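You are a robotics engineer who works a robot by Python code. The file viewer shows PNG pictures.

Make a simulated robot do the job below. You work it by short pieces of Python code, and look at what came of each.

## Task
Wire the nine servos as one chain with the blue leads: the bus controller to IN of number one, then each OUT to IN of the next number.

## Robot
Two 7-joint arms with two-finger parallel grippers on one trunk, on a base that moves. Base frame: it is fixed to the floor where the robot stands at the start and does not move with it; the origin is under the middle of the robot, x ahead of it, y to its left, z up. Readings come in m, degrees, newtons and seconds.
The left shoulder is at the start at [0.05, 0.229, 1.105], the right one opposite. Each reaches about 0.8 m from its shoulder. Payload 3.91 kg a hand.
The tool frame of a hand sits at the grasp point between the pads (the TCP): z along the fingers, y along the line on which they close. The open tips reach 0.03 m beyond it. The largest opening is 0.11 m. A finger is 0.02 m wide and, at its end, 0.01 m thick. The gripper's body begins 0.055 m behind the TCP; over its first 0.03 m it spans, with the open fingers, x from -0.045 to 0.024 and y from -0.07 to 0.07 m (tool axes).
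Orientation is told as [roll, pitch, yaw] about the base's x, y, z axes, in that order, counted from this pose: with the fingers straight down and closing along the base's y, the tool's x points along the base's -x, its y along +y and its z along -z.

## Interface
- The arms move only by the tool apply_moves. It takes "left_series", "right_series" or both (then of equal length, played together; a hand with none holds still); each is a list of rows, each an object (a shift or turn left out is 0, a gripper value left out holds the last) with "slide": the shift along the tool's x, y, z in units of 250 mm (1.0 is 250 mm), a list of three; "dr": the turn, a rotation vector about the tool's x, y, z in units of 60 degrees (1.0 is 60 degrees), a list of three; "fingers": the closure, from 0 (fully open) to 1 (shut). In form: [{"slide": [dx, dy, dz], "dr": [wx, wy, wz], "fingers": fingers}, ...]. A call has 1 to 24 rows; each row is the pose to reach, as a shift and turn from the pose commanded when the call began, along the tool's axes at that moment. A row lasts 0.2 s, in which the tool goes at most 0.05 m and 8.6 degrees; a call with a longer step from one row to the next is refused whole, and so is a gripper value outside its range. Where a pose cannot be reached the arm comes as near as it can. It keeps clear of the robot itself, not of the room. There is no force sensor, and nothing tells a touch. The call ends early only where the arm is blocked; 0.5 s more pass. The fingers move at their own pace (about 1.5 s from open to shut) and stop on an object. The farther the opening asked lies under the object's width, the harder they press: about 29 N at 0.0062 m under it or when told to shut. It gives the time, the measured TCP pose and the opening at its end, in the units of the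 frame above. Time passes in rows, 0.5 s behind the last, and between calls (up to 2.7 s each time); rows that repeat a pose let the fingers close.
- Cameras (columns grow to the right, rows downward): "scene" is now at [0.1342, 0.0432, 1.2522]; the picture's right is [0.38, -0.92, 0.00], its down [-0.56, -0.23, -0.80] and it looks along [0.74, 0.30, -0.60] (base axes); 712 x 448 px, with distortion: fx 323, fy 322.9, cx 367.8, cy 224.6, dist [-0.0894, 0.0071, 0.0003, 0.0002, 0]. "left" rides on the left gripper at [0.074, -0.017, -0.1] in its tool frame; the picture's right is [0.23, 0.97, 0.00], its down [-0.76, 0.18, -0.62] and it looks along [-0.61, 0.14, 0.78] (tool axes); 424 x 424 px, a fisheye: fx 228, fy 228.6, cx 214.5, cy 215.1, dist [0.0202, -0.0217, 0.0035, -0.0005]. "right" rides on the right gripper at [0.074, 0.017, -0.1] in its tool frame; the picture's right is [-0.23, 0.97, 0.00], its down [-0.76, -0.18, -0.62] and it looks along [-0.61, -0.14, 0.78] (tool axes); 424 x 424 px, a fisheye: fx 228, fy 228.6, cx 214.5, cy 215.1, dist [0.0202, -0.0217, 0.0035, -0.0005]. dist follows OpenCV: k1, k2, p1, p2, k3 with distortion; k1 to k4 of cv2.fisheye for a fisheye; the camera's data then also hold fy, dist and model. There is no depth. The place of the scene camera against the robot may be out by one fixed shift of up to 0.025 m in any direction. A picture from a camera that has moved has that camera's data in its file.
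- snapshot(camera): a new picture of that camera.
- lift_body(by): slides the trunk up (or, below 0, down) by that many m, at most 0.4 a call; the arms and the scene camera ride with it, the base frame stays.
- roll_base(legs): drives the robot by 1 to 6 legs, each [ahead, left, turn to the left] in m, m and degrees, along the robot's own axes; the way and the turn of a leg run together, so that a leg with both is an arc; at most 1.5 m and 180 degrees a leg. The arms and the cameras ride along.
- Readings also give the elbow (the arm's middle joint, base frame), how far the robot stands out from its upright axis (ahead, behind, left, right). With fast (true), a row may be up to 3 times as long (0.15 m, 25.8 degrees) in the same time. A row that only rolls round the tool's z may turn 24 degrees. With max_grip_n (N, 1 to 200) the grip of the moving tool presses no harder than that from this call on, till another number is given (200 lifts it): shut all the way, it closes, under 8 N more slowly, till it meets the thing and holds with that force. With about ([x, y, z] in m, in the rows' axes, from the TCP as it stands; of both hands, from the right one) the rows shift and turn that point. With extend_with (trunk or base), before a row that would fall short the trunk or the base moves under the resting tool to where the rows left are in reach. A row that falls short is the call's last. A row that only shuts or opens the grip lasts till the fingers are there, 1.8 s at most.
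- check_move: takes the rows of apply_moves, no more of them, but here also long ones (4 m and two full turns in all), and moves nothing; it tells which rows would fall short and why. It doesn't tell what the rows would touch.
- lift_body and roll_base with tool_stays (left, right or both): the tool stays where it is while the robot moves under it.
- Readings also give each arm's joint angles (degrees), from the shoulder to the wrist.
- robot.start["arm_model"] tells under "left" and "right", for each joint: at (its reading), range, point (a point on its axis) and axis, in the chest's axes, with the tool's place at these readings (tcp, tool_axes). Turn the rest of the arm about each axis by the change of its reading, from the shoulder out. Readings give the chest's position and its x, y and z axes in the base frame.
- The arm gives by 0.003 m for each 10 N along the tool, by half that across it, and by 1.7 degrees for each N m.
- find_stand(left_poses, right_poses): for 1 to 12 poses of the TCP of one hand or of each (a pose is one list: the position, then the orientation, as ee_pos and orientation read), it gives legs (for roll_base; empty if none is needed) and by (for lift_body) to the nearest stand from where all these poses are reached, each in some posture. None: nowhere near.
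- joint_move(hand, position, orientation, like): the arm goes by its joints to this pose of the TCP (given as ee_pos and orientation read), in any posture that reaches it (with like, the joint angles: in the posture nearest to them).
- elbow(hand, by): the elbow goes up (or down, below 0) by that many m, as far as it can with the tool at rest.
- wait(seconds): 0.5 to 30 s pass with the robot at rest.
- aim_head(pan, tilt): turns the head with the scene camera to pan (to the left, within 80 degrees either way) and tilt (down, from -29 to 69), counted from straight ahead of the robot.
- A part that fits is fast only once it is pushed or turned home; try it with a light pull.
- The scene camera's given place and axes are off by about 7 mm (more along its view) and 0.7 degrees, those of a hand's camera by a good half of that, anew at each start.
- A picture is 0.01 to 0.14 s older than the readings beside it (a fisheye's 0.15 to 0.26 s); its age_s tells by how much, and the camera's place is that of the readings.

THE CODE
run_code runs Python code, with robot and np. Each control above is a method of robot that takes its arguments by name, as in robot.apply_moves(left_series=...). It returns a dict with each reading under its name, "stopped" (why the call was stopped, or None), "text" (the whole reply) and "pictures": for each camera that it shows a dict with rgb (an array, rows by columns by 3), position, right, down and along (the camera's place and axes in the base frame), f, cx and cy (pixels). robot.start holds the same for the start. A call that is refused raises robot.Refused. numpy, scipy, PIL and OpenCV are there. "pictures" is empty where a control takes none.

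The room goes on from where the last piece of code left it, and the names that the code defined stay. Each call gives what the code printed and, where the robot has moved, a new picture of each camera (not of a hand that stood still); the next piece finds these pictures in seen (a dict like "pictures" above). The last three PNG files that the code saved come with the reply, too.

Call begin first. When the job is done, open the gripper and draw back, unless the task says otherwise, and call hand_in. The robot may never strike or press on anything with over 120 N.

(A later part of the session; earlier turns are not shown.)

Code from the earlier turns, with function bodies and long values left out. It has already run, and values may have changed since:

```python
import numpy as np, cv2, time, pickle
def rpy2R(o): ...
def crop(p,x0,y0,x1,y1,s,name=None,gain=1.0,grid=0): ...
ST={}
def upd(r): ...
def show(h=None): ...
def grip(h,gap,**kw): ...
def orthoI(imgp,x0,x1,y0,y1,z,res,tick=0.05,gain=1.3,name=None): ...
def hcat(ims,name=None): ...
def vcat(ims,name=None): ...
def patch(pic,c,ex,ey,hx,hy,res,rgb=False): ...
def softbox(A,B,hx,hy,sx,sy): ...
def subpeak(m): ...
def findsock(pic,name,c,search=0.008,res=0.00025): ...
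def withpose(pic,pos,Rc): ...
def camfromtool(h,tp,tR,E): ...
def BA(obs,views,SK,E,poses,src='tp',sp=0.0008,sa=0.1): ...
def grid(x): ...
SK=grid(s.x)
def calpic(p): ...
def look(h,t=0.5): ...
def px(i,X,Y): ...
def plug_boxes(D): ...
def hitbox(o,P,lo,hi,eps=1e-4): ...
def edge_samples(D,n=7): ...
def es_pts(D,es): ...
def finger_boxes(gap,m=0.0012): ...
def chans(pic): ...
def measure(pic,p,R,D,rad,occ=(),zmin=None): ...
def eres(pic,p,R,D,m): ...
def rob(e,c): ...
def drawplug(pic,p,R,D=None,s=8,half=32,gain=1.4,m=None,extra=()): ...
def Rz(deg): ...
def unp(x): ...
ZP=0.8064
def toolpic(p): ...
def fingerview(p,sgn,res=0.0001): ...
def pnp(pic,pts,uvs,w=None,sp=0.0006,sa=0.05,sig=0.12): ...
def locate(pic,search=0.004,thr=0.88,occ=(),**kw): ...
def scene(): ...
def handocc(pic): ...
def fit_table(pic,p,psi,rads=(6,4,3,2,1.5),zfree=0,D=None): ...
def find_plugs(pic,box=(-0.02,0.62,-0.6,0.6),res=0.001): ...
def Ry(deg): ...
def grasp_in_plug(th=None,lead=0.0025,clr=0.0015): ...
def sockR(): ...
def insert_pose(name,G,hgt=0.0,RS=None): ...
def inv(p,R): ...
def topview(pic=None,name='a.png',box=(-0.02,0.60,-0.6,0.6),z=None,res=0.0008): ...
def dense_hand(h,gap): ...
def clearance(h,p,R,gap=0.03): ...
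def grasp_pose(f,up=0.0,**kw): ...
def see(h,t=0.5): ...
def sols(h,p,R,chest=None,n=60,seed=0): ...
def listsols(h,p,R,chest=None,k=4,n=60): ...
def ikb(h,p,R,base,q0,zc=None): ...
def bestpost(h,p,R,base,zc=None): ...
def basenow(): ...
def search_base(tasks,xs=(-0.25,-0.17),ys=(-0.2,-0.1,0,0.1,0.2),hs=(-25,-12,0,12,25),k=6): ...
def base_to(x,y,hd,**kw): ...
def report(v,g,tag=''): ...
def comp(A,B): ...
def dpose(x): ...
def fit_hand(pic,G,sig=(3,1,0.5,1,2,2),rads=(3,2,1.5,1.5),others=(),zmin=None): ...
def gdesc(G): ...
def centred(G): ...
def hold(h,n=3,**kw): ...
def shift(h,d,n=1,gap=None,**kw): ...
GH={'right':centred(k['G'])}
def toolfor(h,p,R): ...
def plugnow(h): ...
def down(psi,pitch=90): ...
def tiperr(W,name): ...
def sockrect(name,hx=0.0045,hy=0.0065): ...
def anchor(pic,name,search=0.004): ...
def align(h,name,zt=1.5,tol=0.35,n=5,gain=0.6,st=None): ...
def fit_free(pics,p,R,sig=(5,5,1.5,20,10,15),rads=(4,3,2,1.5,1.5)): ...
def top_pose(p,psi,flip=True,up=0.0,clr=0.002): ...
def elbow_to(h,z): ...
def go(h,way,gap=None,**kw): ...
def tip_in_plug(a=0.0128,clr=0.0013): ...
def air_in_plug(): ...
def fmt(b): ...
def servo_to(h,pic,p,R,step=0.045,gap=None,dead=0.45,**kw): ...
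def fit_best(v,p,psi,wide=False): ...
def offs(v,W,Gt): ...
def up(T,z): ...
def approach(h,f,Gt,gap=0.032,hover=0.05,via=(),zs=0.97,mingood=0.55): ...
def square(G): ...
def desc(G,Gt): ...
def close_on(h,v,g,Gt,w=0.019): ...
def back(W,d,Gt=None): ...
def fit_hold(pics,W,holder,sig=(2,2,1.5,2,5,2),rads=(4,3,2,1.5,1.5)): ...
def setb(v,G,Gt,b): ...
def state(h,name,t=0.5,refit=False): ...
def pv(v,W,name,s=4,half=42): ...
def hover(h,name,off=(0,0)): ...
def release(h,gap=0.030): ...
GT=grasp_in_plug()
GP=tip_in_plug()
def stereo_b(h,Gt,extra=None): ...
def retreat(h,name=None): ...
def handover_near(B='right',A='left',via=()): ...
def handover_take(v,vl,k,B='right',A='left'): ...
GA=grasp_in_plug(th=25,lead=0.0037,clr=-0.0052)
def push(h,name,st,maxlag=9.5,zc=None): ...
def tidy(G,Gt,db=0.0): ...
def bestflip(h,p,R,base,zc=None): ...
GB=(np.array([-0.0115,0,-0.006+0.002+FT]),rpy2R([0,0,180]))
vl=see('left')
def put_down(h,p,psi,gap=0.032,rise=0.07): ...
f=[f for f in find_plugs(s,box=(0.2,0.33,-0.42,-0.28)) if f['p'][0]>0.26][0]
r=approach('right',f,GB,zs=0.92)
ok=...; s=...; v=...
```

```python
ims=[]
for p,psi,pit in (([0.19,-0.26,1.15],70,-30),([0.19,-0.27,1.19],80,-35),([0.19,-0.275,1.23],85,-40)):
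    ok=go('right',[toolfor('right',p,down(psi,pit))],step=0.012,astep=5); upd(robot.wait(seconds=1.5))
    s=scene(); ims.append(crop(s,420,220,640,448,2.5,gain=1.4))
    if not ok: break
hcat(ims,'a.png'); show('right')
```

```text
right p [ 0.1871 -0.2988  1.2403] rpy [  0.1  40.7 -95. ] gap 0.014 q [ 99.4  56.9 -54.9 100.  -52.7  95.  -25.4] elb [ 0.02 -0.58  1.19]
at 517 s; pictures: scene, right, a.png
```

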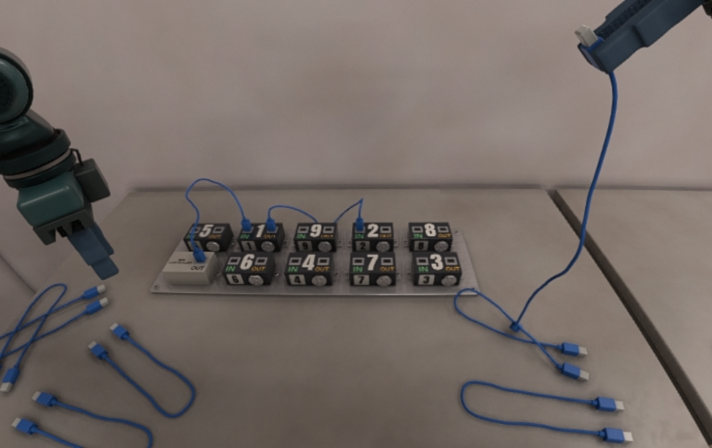

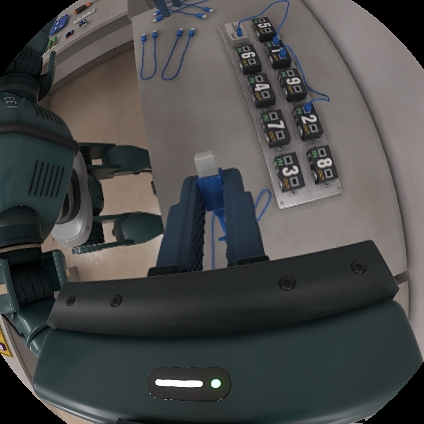

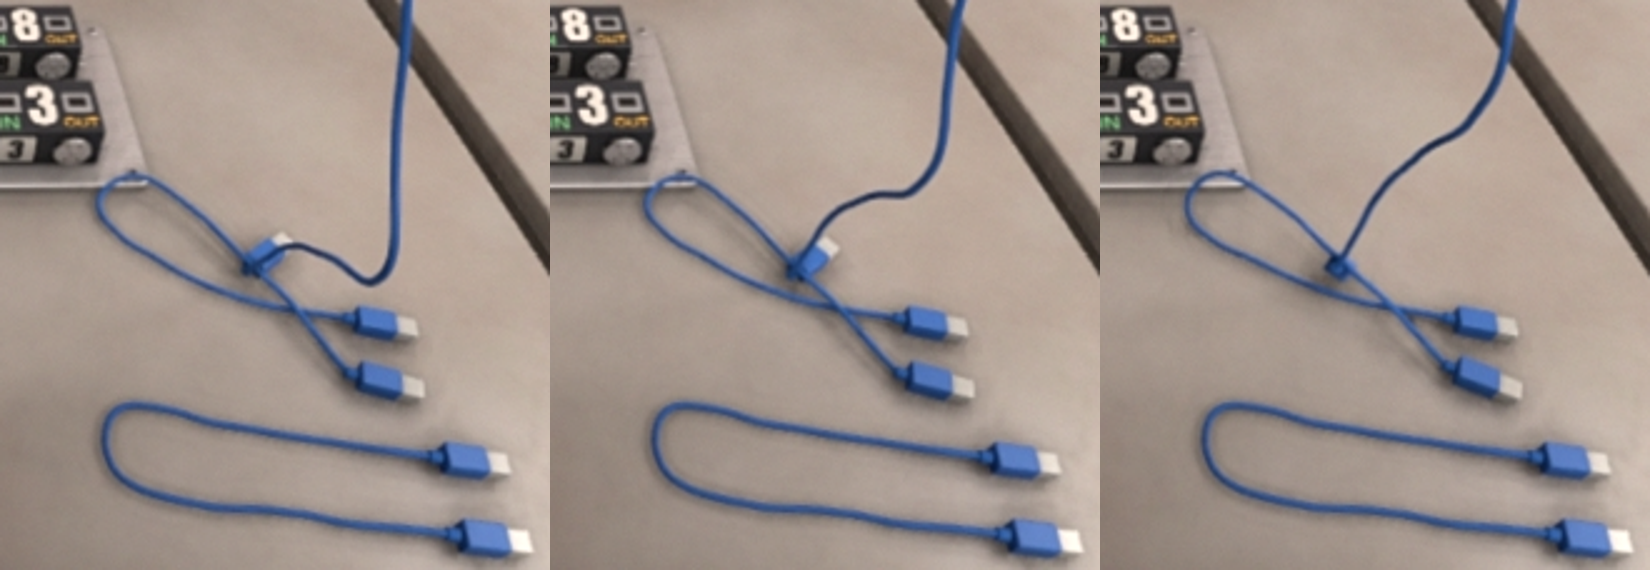

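```python
ims=[]
for p,psi,pit in (([0.175,-0.245,1.25],88,-45),([0.17,-0.23,1.28],90,-48)):
    ok=go('right',[toolfor('right',p,down(psi,pit))],step=0.008,astep=5); upd(robot.wait(seconds=2))
    s=scene(); ims.append(crop(s,440,260,600,400,5,gain=1.4))
    if not ok: break
hcat(ims,'a.png'); show('right')
```

```text
right p [ 0.1701 -0.2572  1.2871] rpy [  0.3  48.6 -90.1] gap 0.014 q [101.1  51.9 -52.   98.8 -47.6  90.3 -23. ] elb [ 0.04 -0.57  1.2 ]
at 524 s; pictures: scene, right, a.png
```

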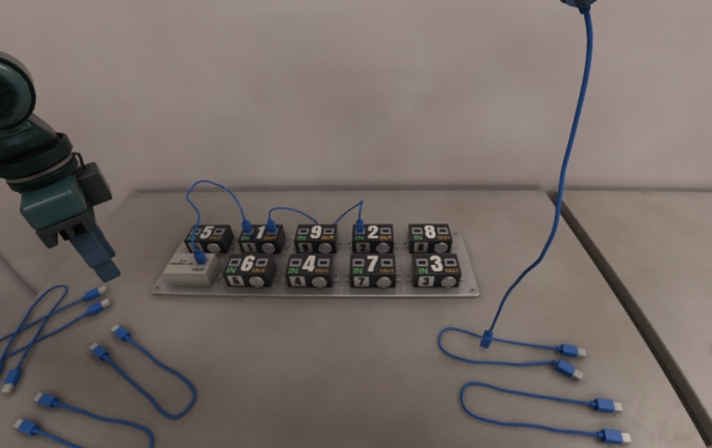

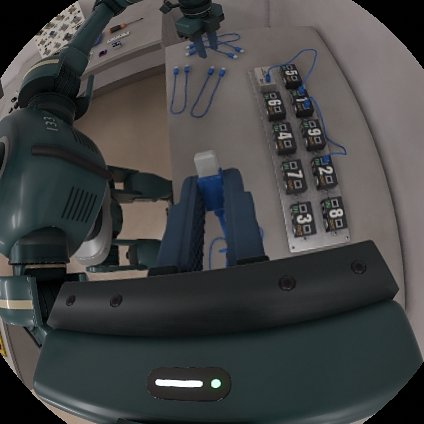

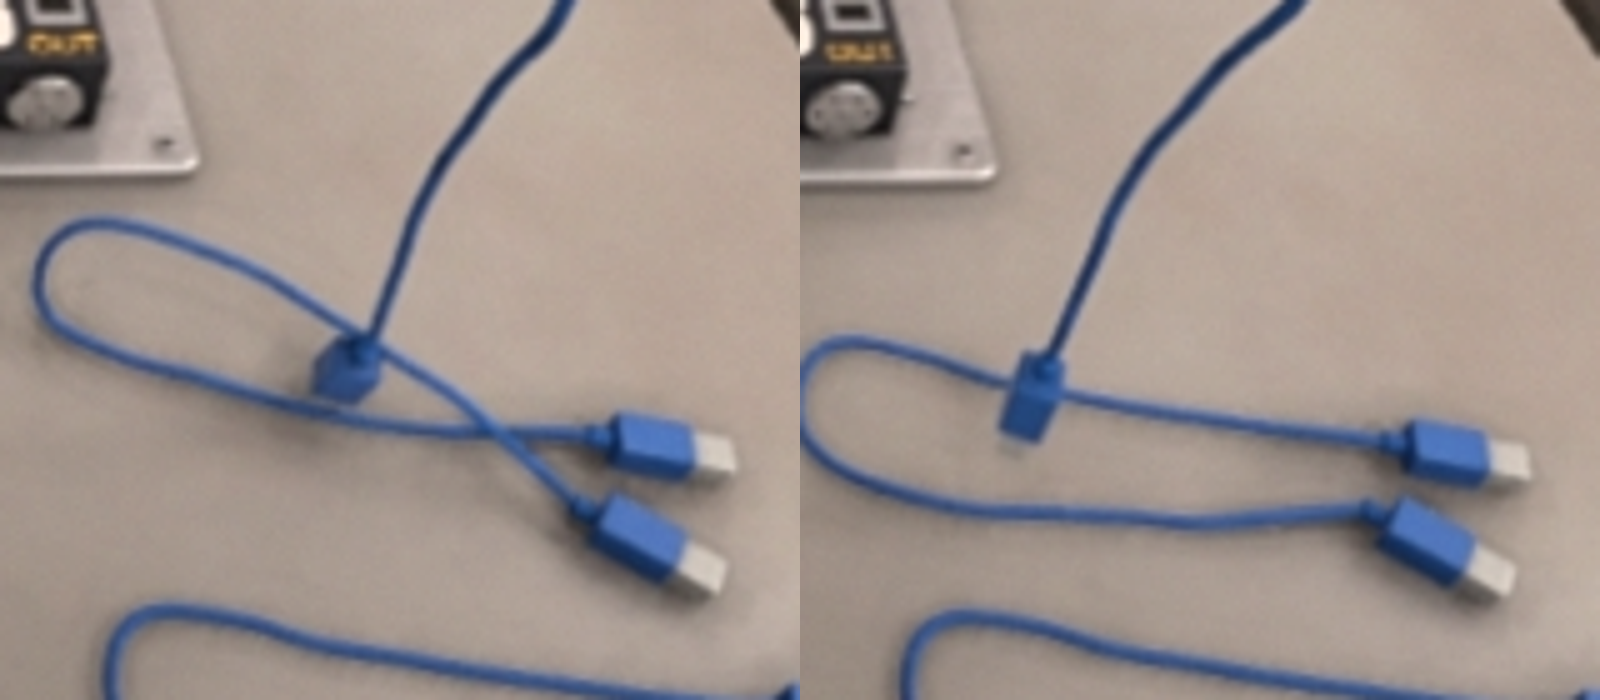

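```python
go('right',[toolfor('right',[0.20,-0.12,1.30],down(90,-48))],step=0.02)
base_to(-0.21,0.10,0); show()
upd(robot.wait(seconds=2)); s=scene(); ims=[crop(s,200,0,650,448,0.9,gain=1.4)]
ok=go('right',[toolfor('right',[0.21,0.10,1.27],down(90,-48))],step=0.01)
for p,pit in (([0.21,0.08,1.22],-45),([0.20,-0.0,1.10],-30),([0.17,-0.05,0.96],-10)):
    ok=ok and go('right',[toolfor('right',p,down(92,pit))],step=0.015)
    s=scene(); ims.append(crop(s,200,0,650,448,0.9,gain=1.4))
hcat(ims,'a.png'); show('right')
for f in find_plugs(s,box=(0.05,0.3,-0.1,0.3)): print(f['p'],round(f['psi'],1),round(f['good'],2))
```

```text
base [-0.209   0.0943  0.1782] 1.1476
left p [0.1808 0.4151 1.0318] rpy [ -0.1   0.  -49.8] gap 0.032 q [ 99.9  70.8 -87.1 115.2  98.2 -99.7  -4.9] elb [-0.04  0.61  1.17]
right p [0.2005 0.0532 1.3078] rpy [  0.9  48.8 -89. ] gap 0.014 q [105.9  33.4 -56.8  90.  -55.5  84.4 -17.6] elb [ 0.09 -0.29  1.23]
right p [ 0.1727 -0.0647  0.9815] rpy [  0.7  11.  -87.5] gap 0.014 q [ 81.9  52.9 -76.3 121.8 -86.6  88.3 -23.7] elb [ 0.04 -0.37  1.12]
[0.2196 0.0293 0.8064] 275.3 0.22
at 540 s; pictures: scene, right, left, a.png
```

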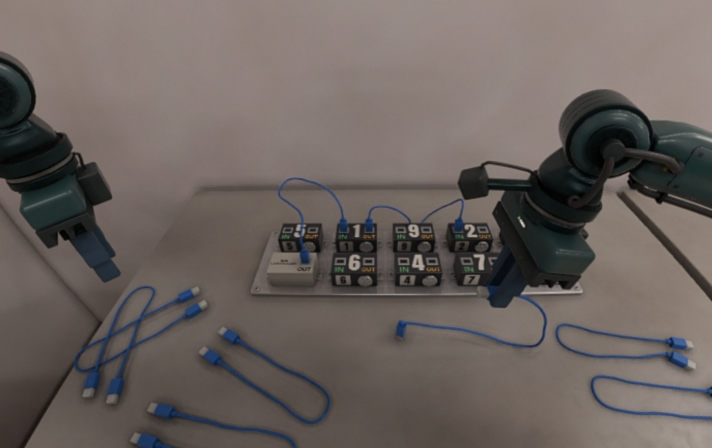

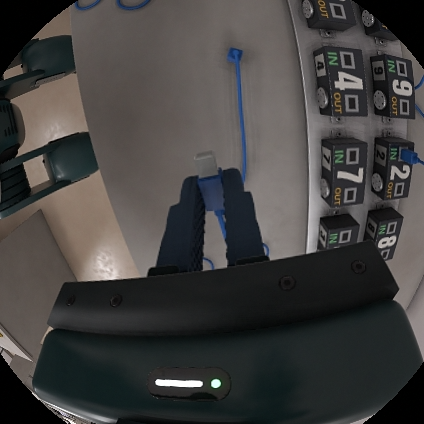

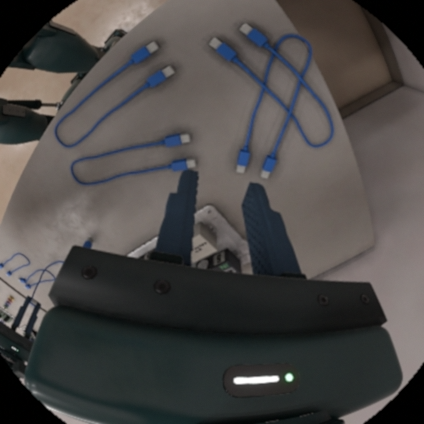

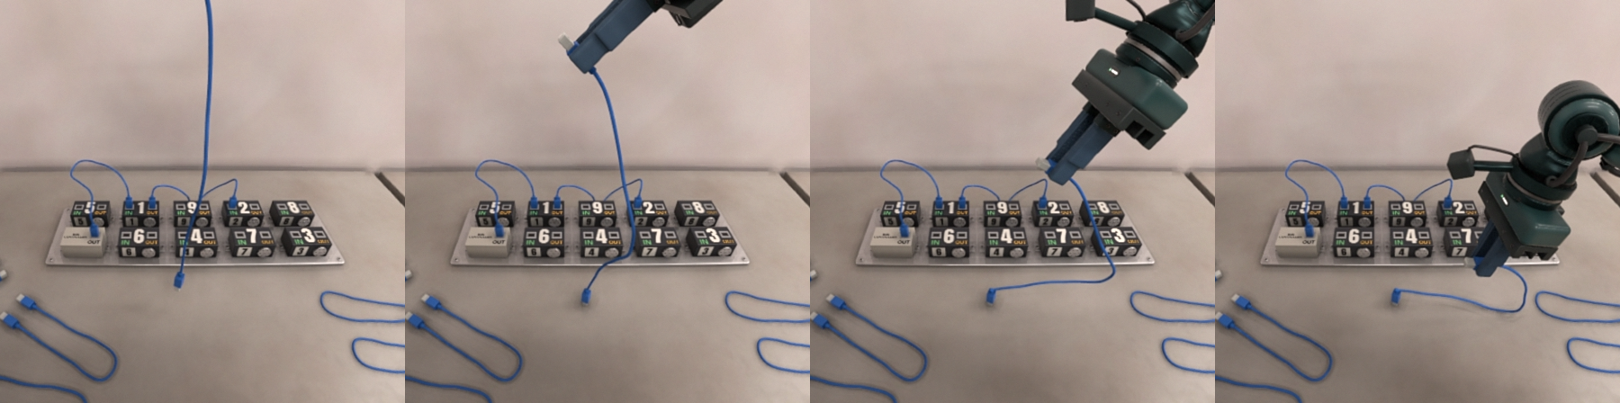

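```python
ok=go('right',[toolfor('right',[0.14,-0.085,0.90],down(92,0)),toolfor('right',[0.125,-0.06,0.825],down(95,0))],step=0.012)
s=scene(); I1=crop(s,350,260,620,420,3,gain=1.4)
if ok: put_down('right',[0.125,-0.06],95)
go('right',[([0.15,-0.2,1.02],[0,10,-80])])
s=scene(); hcat([I1,crop(s,350,260,620,420,3,gain=1.4)],'a.png')
for f in find_plugs(s,box=(0.05,0.3,-0.15,0.15)): print(f['p'],round(f['psi'],1),round(f['good'],2))
```

```text
[0.2038 0.0252 0.8064] 78.9 0.9
[ 0.1199 -0.0578  0.8064] 113.8 0.67
at 549 s; pictures: scene, right, a.png
```

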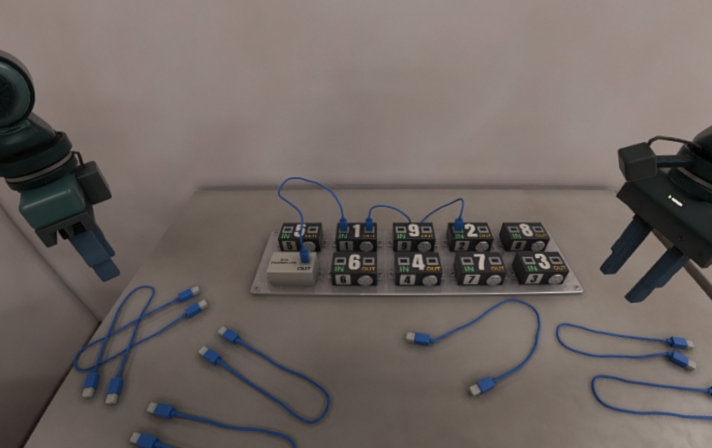

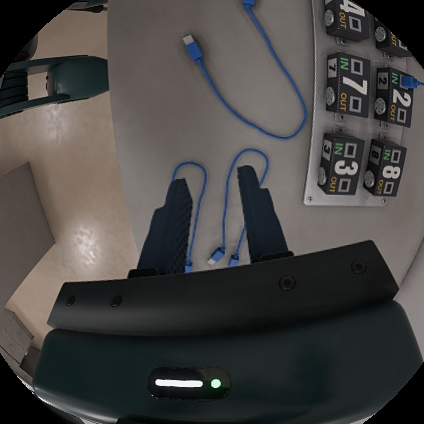

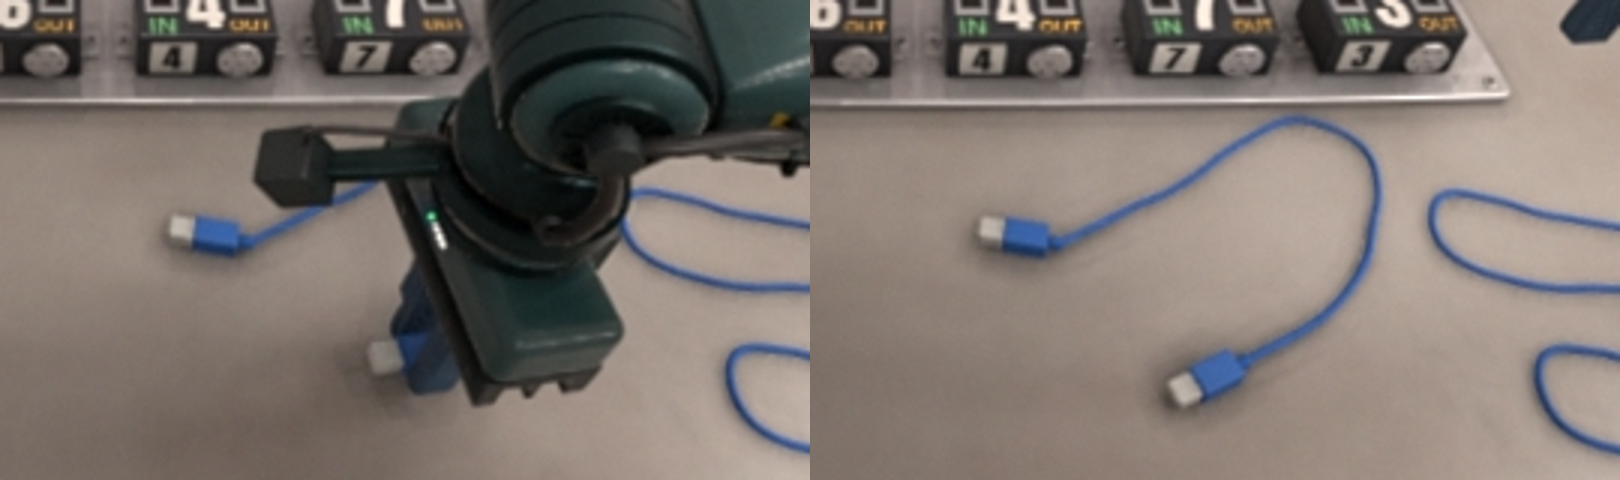

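```python
f=[f for f in find_plugs(s,box=(0.05,0.3,-0.15,0.15)) if f['p'][0]<0.16][0]
T=comp((f['p'],f['R']),GT); print(clearance('right',*T),fmt(bestpost('right',*T,basenow())))
r=approach('right',f,GT,zs=0.95); show('right')
if r:
    v,g=r; I1=drawplug(v,g['p'],g['R'],half=40,s=6)
    v,k=close_on('right',v,g,GT); I2=drawplug(v,*k['W'],half=40,s=6,m=k['m'])
    go('right',[toolfor('right',g['p']+[0,0,0.05],g['R']),toolfor('right',[0.17,-0.06,0.93],down(105,20))],step=0.025)
    v,k,I=stereo_b('right',GT); vcat([hcat([I1,I2]),I],'a.png')
```

```text
[0.0015 0.0129 0.1222] (47, [48, 61, -78, 97, -48, 67, -103])
hover 0 [ 0.1193 -0.0576  0.8064] 111.1 0.92
 at 0.014 0 [ 0.1195 -0.058   0.8064] 111.8 0.93 [-0.1  0.3 14.   0.2  0.  -0.6]
 at 0.0 0 [ 0.1192 -0.0584  0.8064] 111.3 0.86 [ 0.5 -0.3  0.1 -0.3  0.2  0.3]
right p [ 0.1306 -0.0874  0.8242] rpy [  0.6  59.8 -67.8] gap 0.0321 q [  53.    62.2  -84.8   97.9  -44.8   62.7 -104.3] elb [-0.03 -0.4   1.05]
closed gap 0.0141 in hand [-0.05 -0.2   0.01 -0.04  0.18 -0.08] 0.9
prior [-0.05 -0.2   0.01 -0.04  0.18 -0.08] 
mono [ 0.22 -0.23 -0.3  -0.04 -0.14  0.09] 0.47 
stereo [ 0.53 -0.12 -0.93 -0.05  0.58 -0.02] 0.46 loc 22 43 pts 33
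at 559 s; pictures: scene, right, a.png
```

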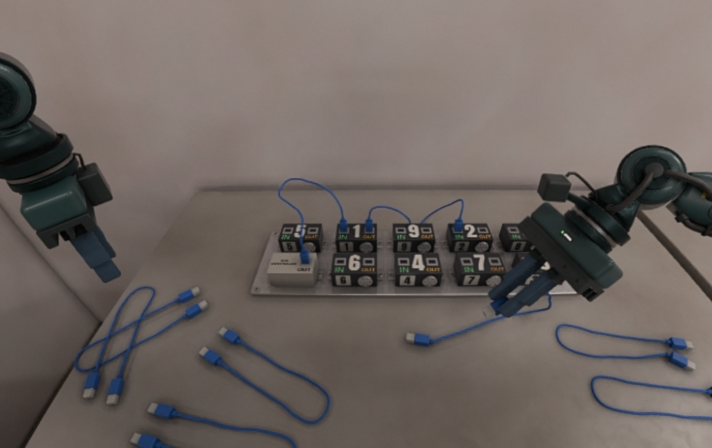

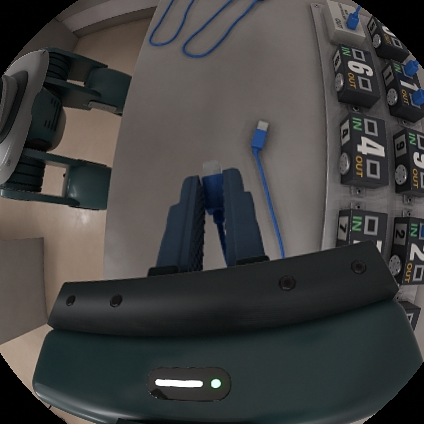

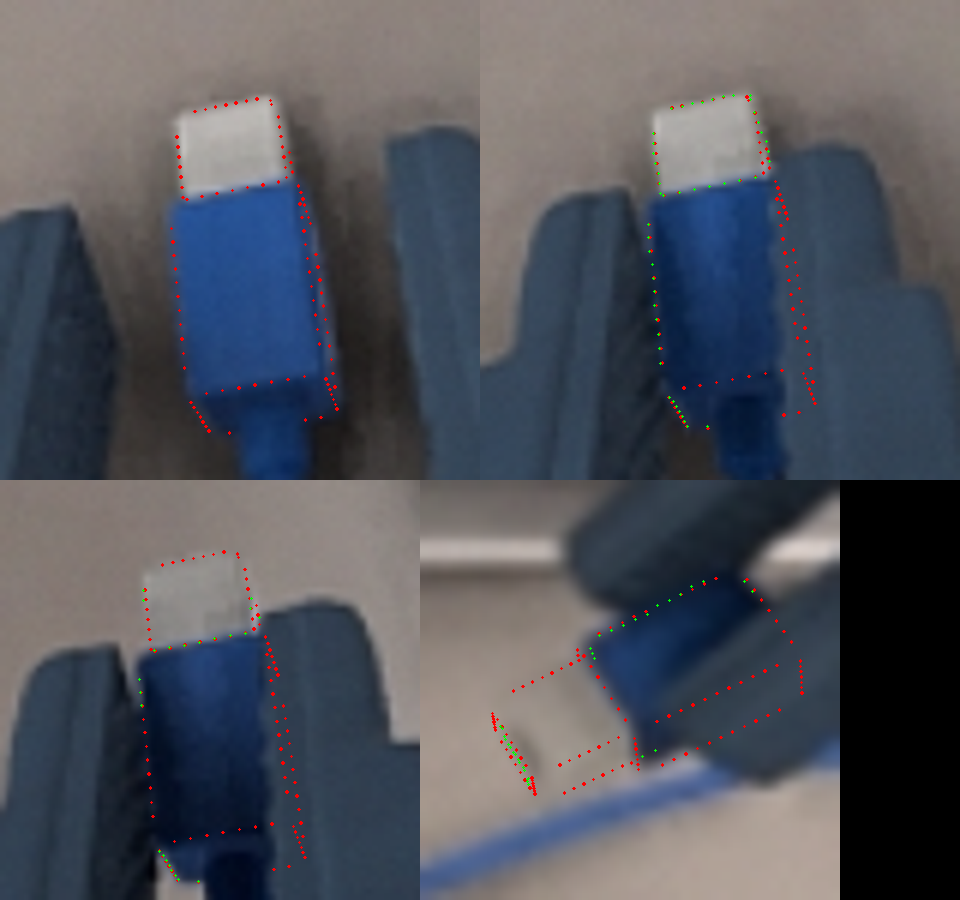

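```python
GH['right']=tidy(GH['right'],GT,0.3)
go('right',[toolfor('right',[0.18,-0.08,0.93],down(140,65)),toolfor('right',[0.20,-0.12,0.92],down(179))],step=0.03)
base_to(-0.21,0.0,0,tool_stays='right')
s1=scene()
go('right',[toolfor('right',SK['3i']+[-0.03,0,0.07],sockR()),toolfor('right',SK['3i']+[0,0,0.045],sockR())],step=0.025); show('right')
st=hover('right','3i')
ok=push('right','3i',st) if st and np.abs(st[2][:2]).max()<0.9 else None; print(ok)
if ok:
    v=retreat('right'); I1=crop(v,130,110,300,280,3,gain=1.8)
    go('right',[([0.20,-0.25,1.03],[0,-10,-20])])
    s=scene(); hcat([I1,crop(s,300,170,600,400,2.5,gain=1.4)],'b.png')
    for f in find_plugs(s,box=(0.0,0.30,-0.35,0.15)): print(f['p'],round(f['psi'],1),round(f['good'],2))
```

```text
base [-0.2093  0.0012  0.2129] 1.1495
right p [ 0.3163 -0.1975  0.923 ] rpy [  0.2 -29.8  -1.1] gap 0.0141 q [  83.    48.6  -92.5  109.  -124.4   71.1 -111.8] elb [ 0.06 -0.45  1.12]
  loc 20 tip [ 0.01 -0.53 12.18] [0.31 0.06 0.07] gap 0.0141  slip 0.21 good 0.56
  loc 19 tip [0.06 0.46 3.46] [0.3  0.03 0.1 ] gap 0.0141  slip 0.24 good 0.64
  loc 17 tip [ 0.35  0.29 -3.41] [0.26 0.05 0.05] gap 0.0141  slip 0.27 good 0.57
  loc 16 tip [ 0.28  0.3  -6.47] [ 0.24 -0.24  0.03] gap 0.0141  slip 0.31 good 0.48
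  loc 15 tip [ 0.33  0.37 -7.63] [ 0.09 -0.41 -0.09] gap 0.0141  slip 0.37 good 0.55
  loc 16 tip [ 0.33  0.4  -8.56] [ 0.17 -0.41 -0.02] gap 0.0141  slip 0.36 good 0.47
  loc 15 tip [  0.34   0.39 -12.27] [ 0.22 -0.5   0.02] gap 0.0141  slip 0.48 good 0.42
  loc 15 tip [  0.33   0.38 -12.66] [-0.07 -0.83 -0.13] gap 0.0141  slip 0.42 good 0.42
  loc 15 tip [  0.36   0.41 -12.7 ] [-0.03 -0.88 -0.08] gap 0.0141  slip 0.42 good 0.42
lag 8.9 depth -13.12 home True
  loc 17 tip [  0.18   0.41 -12.55] [-0.    0.21 -0.09] gap 0.0141  slip 0.35 good 0.42
holds under a light pull True
True
[0.2063 0.0199 0.8064] 104.3 0.9
at 586 s; pictures: scene, right, left, a.png, b.png
```

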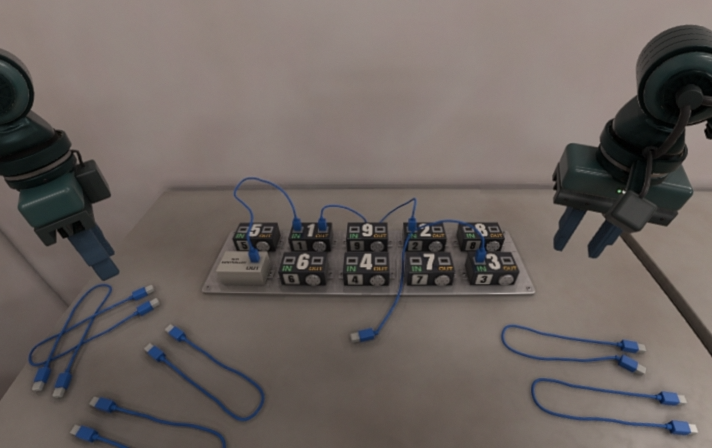

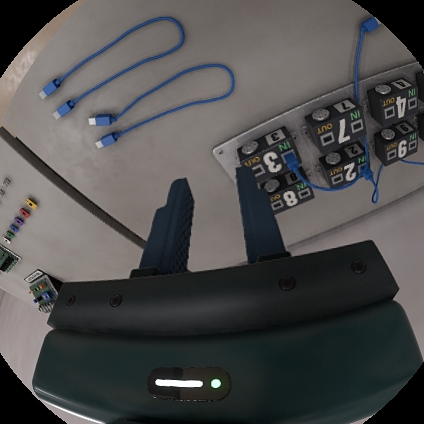

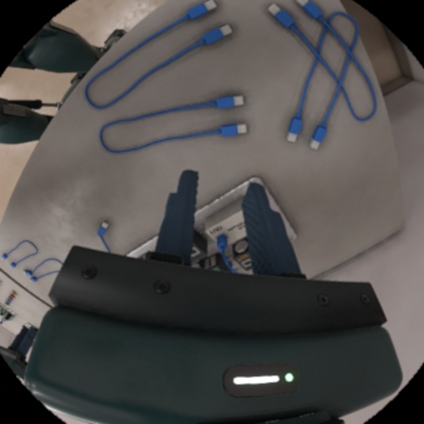

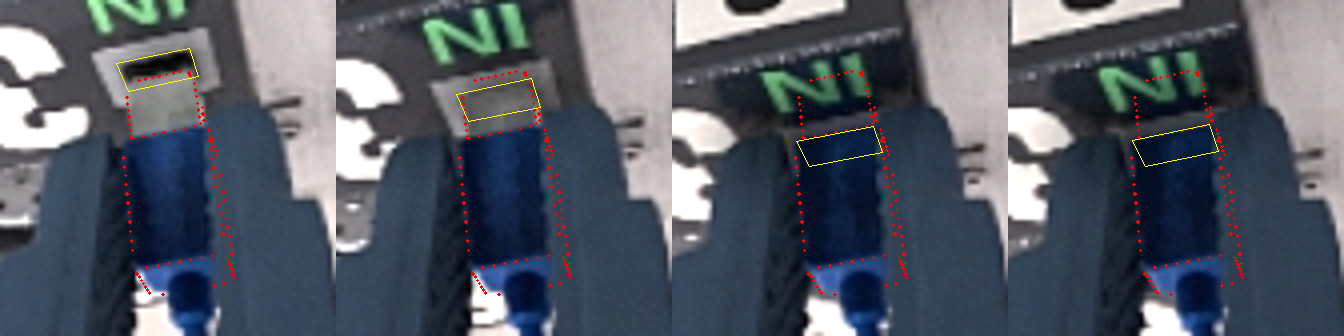

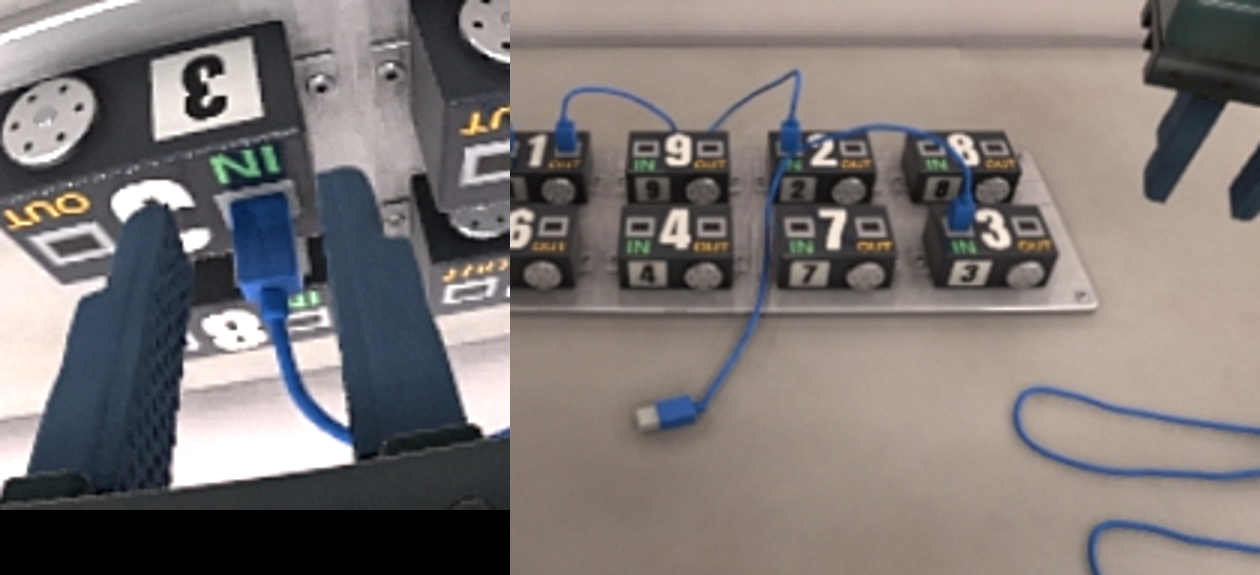

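```python
lib22=r'''
def pick_tip(f,via=(),zs=0.95):
    print('posture',fmt(bestflip('left',*comp((np.array([f['p'][0],f['p'][1],ZP]),Rz(f['psi'])),GP),basenow())))
    r=approach('left',f,GP,zs=zs,via=via,mingood=0.5)
    if not r: return None
    v,g=r; I1=drawplug(v,g['p'],g['R'],half=40,s=6)
    v,k=close_on('left',v,g,GP,0.016); I=hcat([I1,drawplug(v,*k['W'],half=40,s=6,m=k['m'])]); I.save('a.png')
    if not 0.0098<ST['left']['gap']<0.0116: print('ODD GAP'); return None
    return g,I
def handover_take(v,vl,k,B='right',A='left'):
    Gp=square(comp(inv(v['Tp'],v['TR']),k['W'])); Wp=k['W']; dp=desc(Gp,GA); print('prior',dp); I0=drawplug(v,*k['W'],m=k['m'],half=40,s=6)
    grip(B,0.019); grip(B,0)
    if not 0.0128<ST[B]['gap']<0.0148: print('odd gap',ST[B]['gap']); return None
    grip(A,0.032); shift(A,Wp[1]@[0.02,0,0.012],3)
    v=see(B); vl=see(A)
    k1=fit_hand(v,Gp,sig=(1.5,.5,1,.7,2,1)); print('mono',desc(k1['G'],GA),round(k1['good'],2))
    k2=fit_hand(v,Gp,sig=(1.5,.5,1.5,.7,2,1),others=[vl]); d2=desc(k2['G'],GA); print('with left',d2,round(k2['good'],2))
    shift(A,Wp[1]@[0.05,0,0.06],3)
    b=np.median([dp[2]-k['d'][2]+0.35,d2[2]-0.2,desc(k1['G'],GA)[2]+1.25]); G=setb(v,k2['G'],GA,b); GH[B]=tidy(G,GA)
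    return hcat([I0,drawplug(v,*comp((v['Tp'],v['TR']),GH[B]),half=40,s=6),drawplug(vl,*k2['W'],m=k2['ms'][1],half=40,s=6)])
'''
open('lib22.py','w').write(lib22); exec(lib22)
f=find_plugs(s,box=(0.0,0.30,-0.35,0.15))[0]
r=pick_tip(f,via=[([0.2,0.2,1.0],rpy2R([0,0,-70]))])
if r:
    g,I=r
    go('left',[toolfor('left',g['p']+[0,0,0.04],g['R']),toolfor('left',[0.20,-0.03,0.90],down(120,25))],step=0.03)
    r=handover_near()
    if r:
        I2=handover_take(*r)
        if I2: go('left',[([0.18,0.28,1.03],[0,0,-40])]); vcat([I,I2],'a.png')
```

```text
posture (41, [84, 19, -106, 98, 82, -73, 5])
hover 8 [0.2062 0.0194 0.8064] 104.2 0.63
 at 0.014 2 [0.2063 0.0199 0.8064] 104.1 0.68 [-0.6  0.8 13.2  0.2 -0.1  0.1]
 at 0.0 0 [0.2058 0.0201 0.8064] 104.1 0.67 [ 0.7 -1.1  0.4  0.1 -0.1  0.2]
 again 0.61 [-0.3 -0.8  0.3  0.2 -0.1  0.3]
closed gap 0.0109 in hand [ 0.34 -0.18 -0.27 -0.05 -0.37 -0.67] 0.76
 hand-over [-0.01  0.44 -0.15 -1.02  1.24  1.05] 0.98 [-24.3  -0.4  45.6   0.9  -1.1  -1.1]
 hand-over [ 0.18  0.54 -0.31  0.11  0.44  1.13] 1.0 [-7.7  0.5 17.7 -1.3  0.5 -0.1]
 hand-over [ 0.56  0.89 -0.72  0.9   0.24  1.44] 0.85 [-1.3 -0.4  0.5 -0.8  0.5  0.1]
 hand-over [ 0.7   1.04 -0.87  1.74  0.25  1.63] 0.85 [-1.1 -0.3 -0.3 -1.6  0.5 -0.1]
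prior [ 1.15  0.    0.6   0.   -0.52  0.  ]
mono [ 1.08  0.21  0.7  -0.04 -0.71  0.06] 0.57
with left [ 0.3  -0.18  1.7  -0.22 -0.73 -0.69] 0.52
set [ 0.2  -0.1   1.82 -0.24 -0.86 -0.4 ] 0.5192307692307693
at 615 s; pictures: scene, right, left, a.png
```

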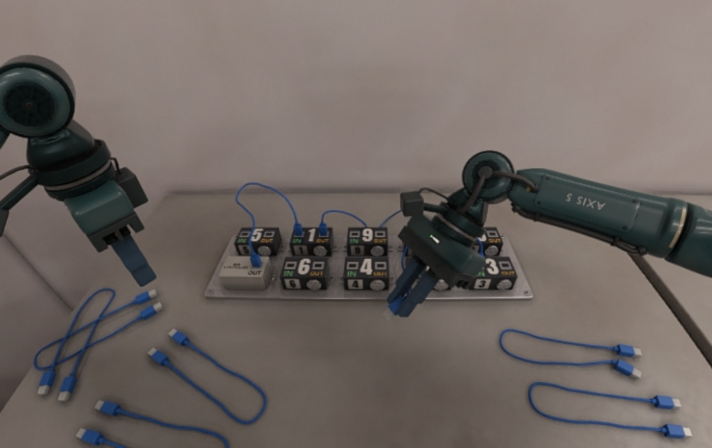

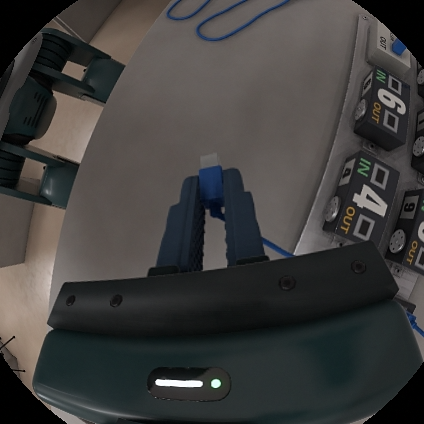

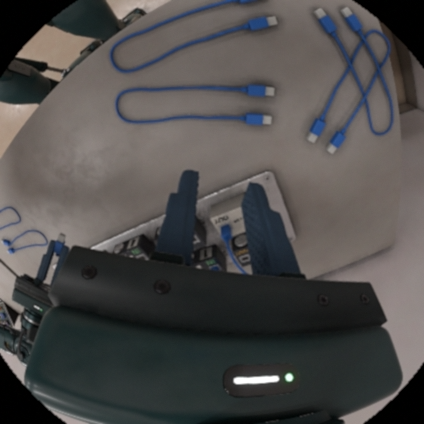

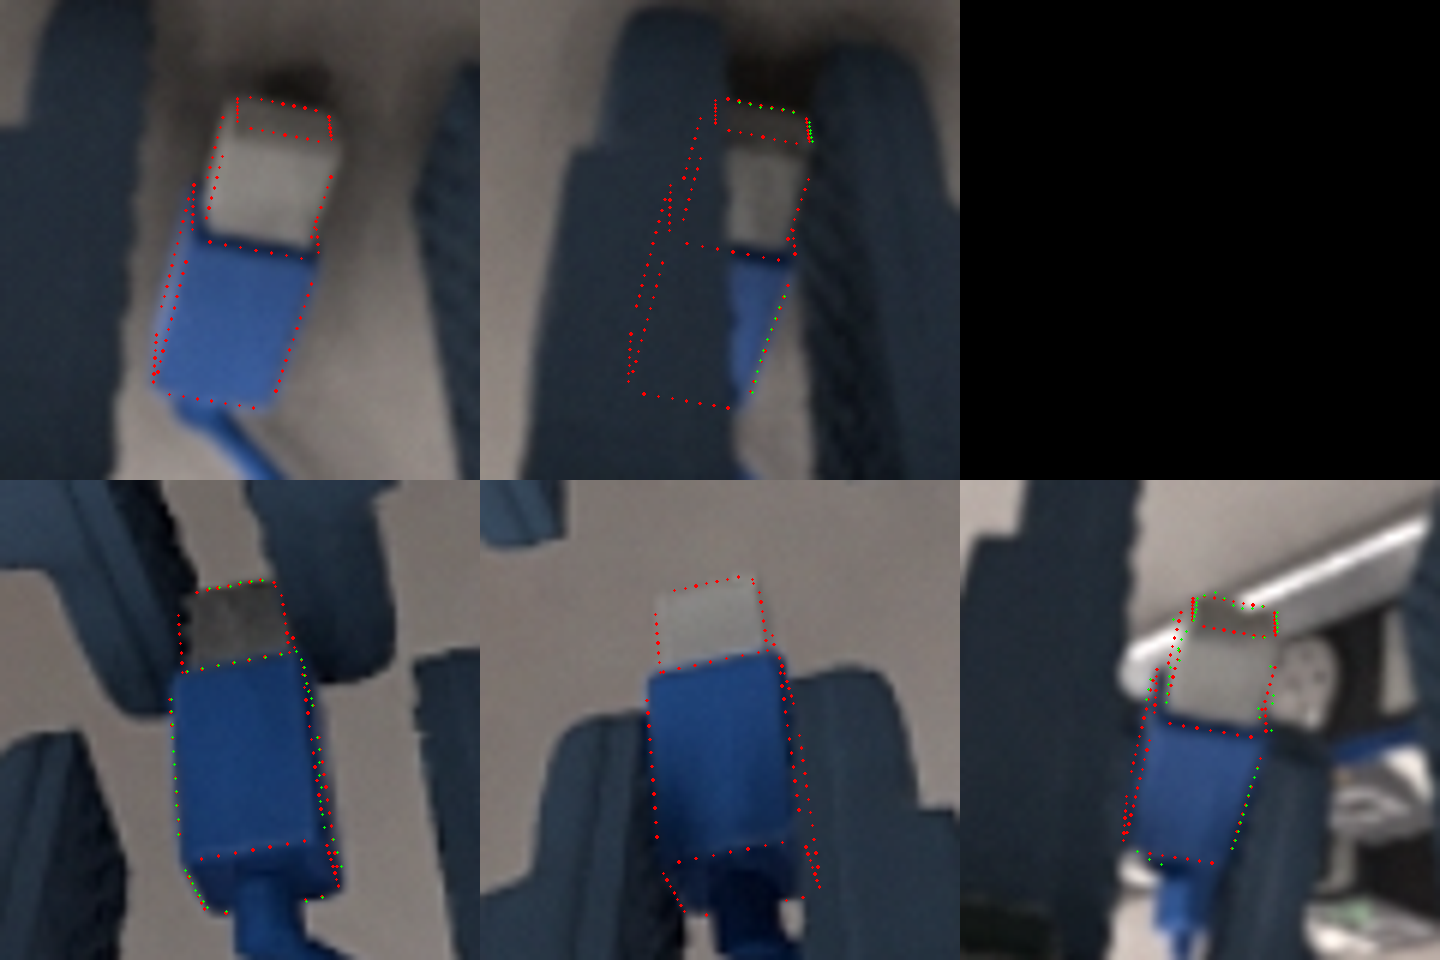

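```python
go('right',[toolfor('right',[0.22,-0.06,0.96],down(155,70)),toolfor('right',[0.30,-0.10,0.99],down(179))],step=0.03)
s1=scene()
go('right',[toolfor('right',[0.45,-0.135,0.99],down(179))],step=0.03); show('right')
s2=scene()
go('left',[([0.25,0.12,0.98],[0,-30,-60])],gap=0.09)
vl=see('left')
hcat([crop(s1,330,100,600,320,2.2,gain=1.4),crop(s2,330,100,600,320,2.2,gain=1.4),crop(vl,100,80,330,290,2.3,gain=1.5)],'a.png')
```

```text
right p [ 0.4427 -0.1368  1.0242] rpy [  0.3 -25.9  -1.2] gap 0.014 q [  95.    23.8  -91.9   68.6 -104.7   73.9 -131.4] elb [ 0.13 -0.34  1.18]
at 622 s; pictures: scene, right, left, a.png
```

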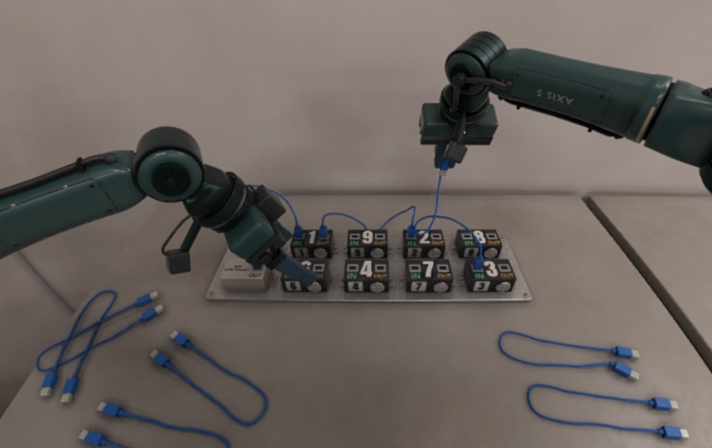

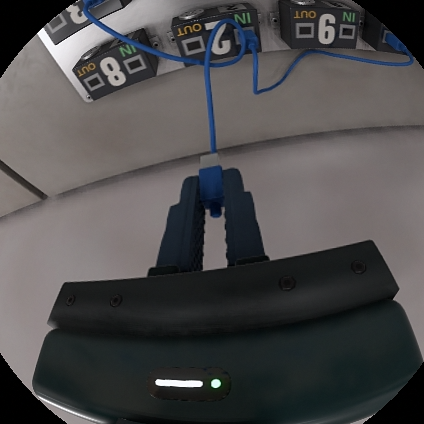

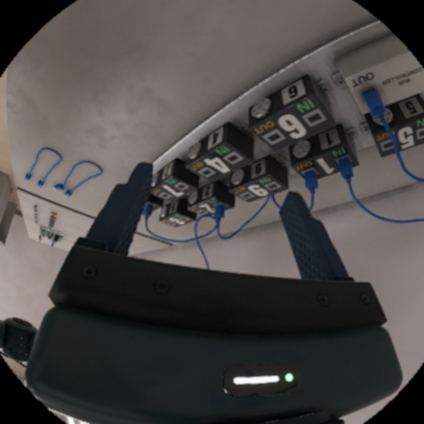

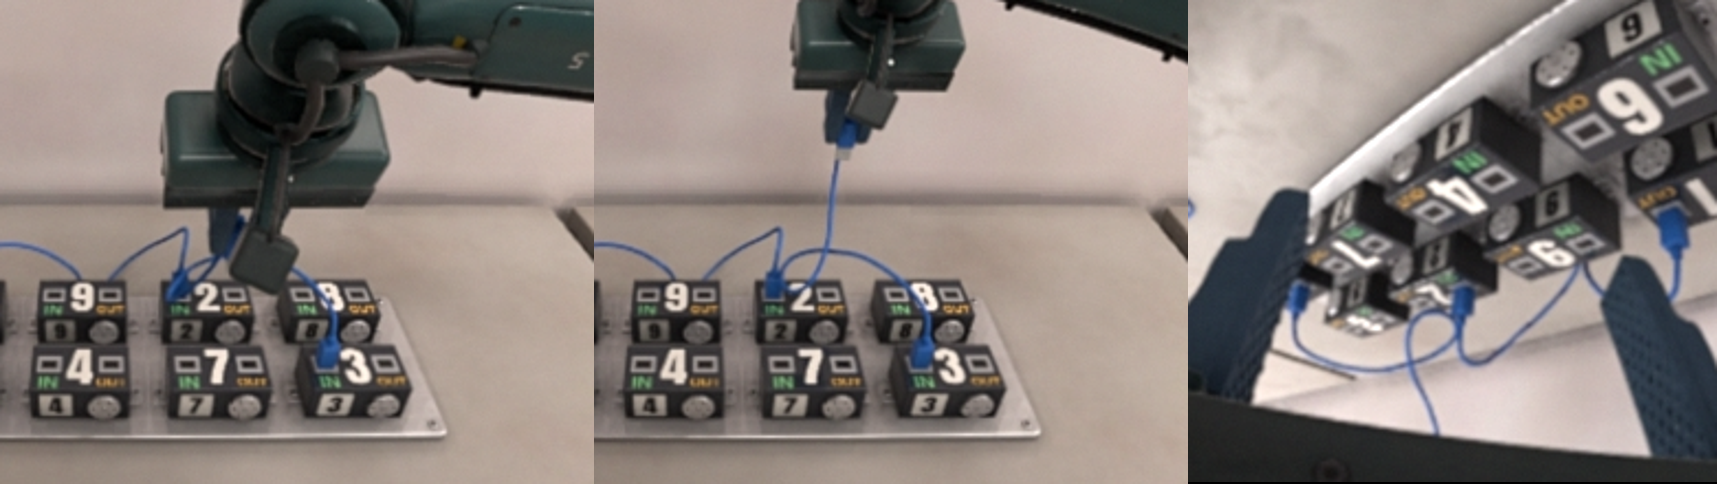

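```python
go('left',[([0.16,0.18,0.99],[0,-30,-55])])
base_to(-0.155,0.0,0,tool_stays='right')
ims=[]
for p in ([0.50,-0.16,1.05],[0.56,-0.17,1.0],[0.56,-0.17,0.91]):
    ok=go('right',[toolfor('right',p,down(179))],step=0.02)
    s=scene(); v=see('right'); ims.append(vcat([crop(s,370,120,570,340,2.2,gain=1.4),crop(v,110,0,330,220,2,gain=1.5)]))
    if not ok: break
hcat(ims,'a.png'); show('right')
```

```text
base [-0.1562  0.0008  0.2727] 1.1631
right p [ 0.5506 -0.1699  0.9452] rpy [ -0.3 -26.1  -1. ] gap 0.014 q [  86.1   16.4  -92.5   45.1 -104.7   62.8 -145.8] elb [ 0.2  -0.3   1.15]
at 631 s; pictures: scene, right, left, a.png
```

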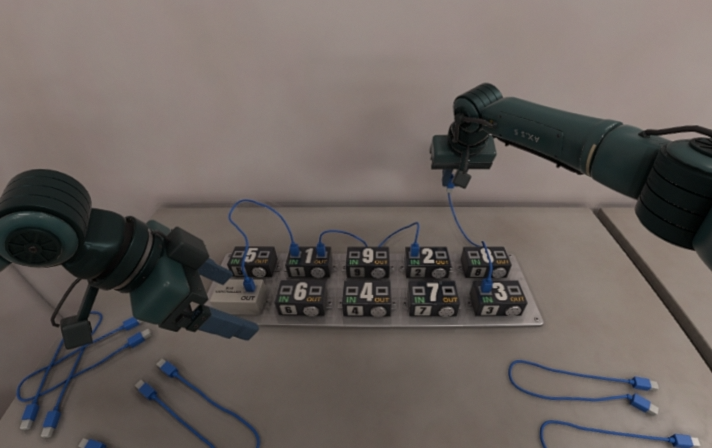

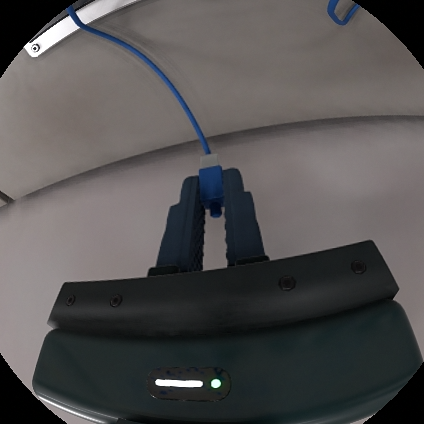

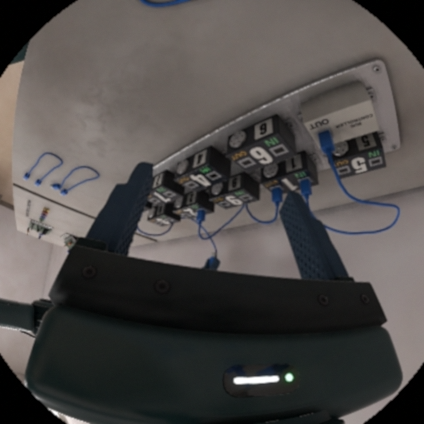

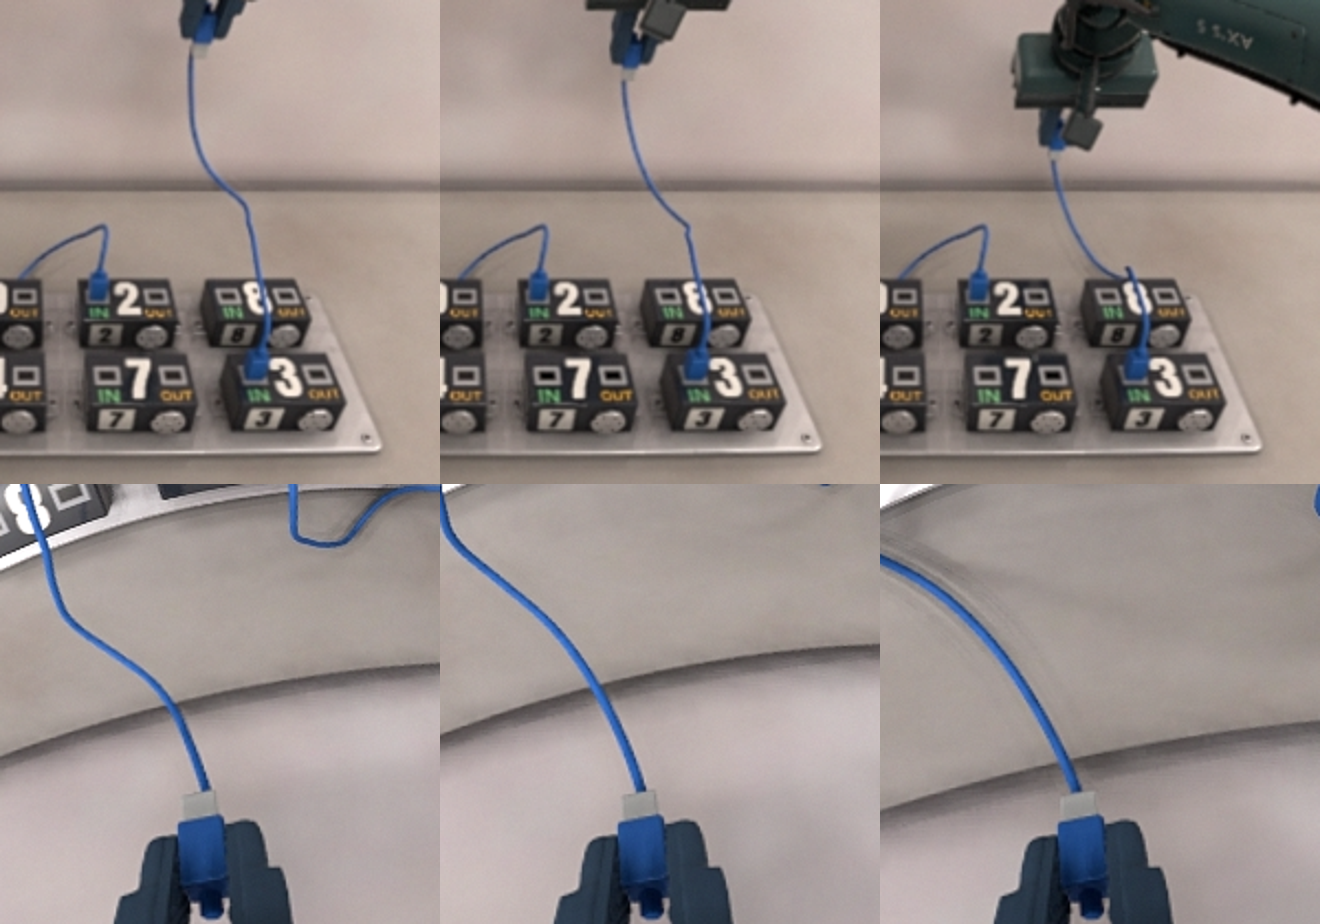

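```python
ims=[]
for p in ([0.555,-0.06,0.95],[0.52,-0.11,0.92],[0.46,-0.132,0.905],SK['2o']+[0,0,0.05]):
    ok=go('right',[toolfor('right',p,down(179))],step=0.02)
    s=scene(); v=see('right'); ims.append(vcat([crop(s,370,140,550,320,2.3,gain=1.4),crop(v,60,0,340,260,1.48,gain=1.5)]))
    if not ok: break
hcat(ims,'a.png'); show('right')
```

```text
right p [ 0.4115 -0.1351  0.9306] rpy [ -0.5 -25.7  -0.7] gap 0.014 q [  87.8   33.   -98.5   92.7 -116.6   69.4 -112.4] elb [ 0.16 -0.38  1.15]
at 638 s; pictures: scene, right, a.png
```

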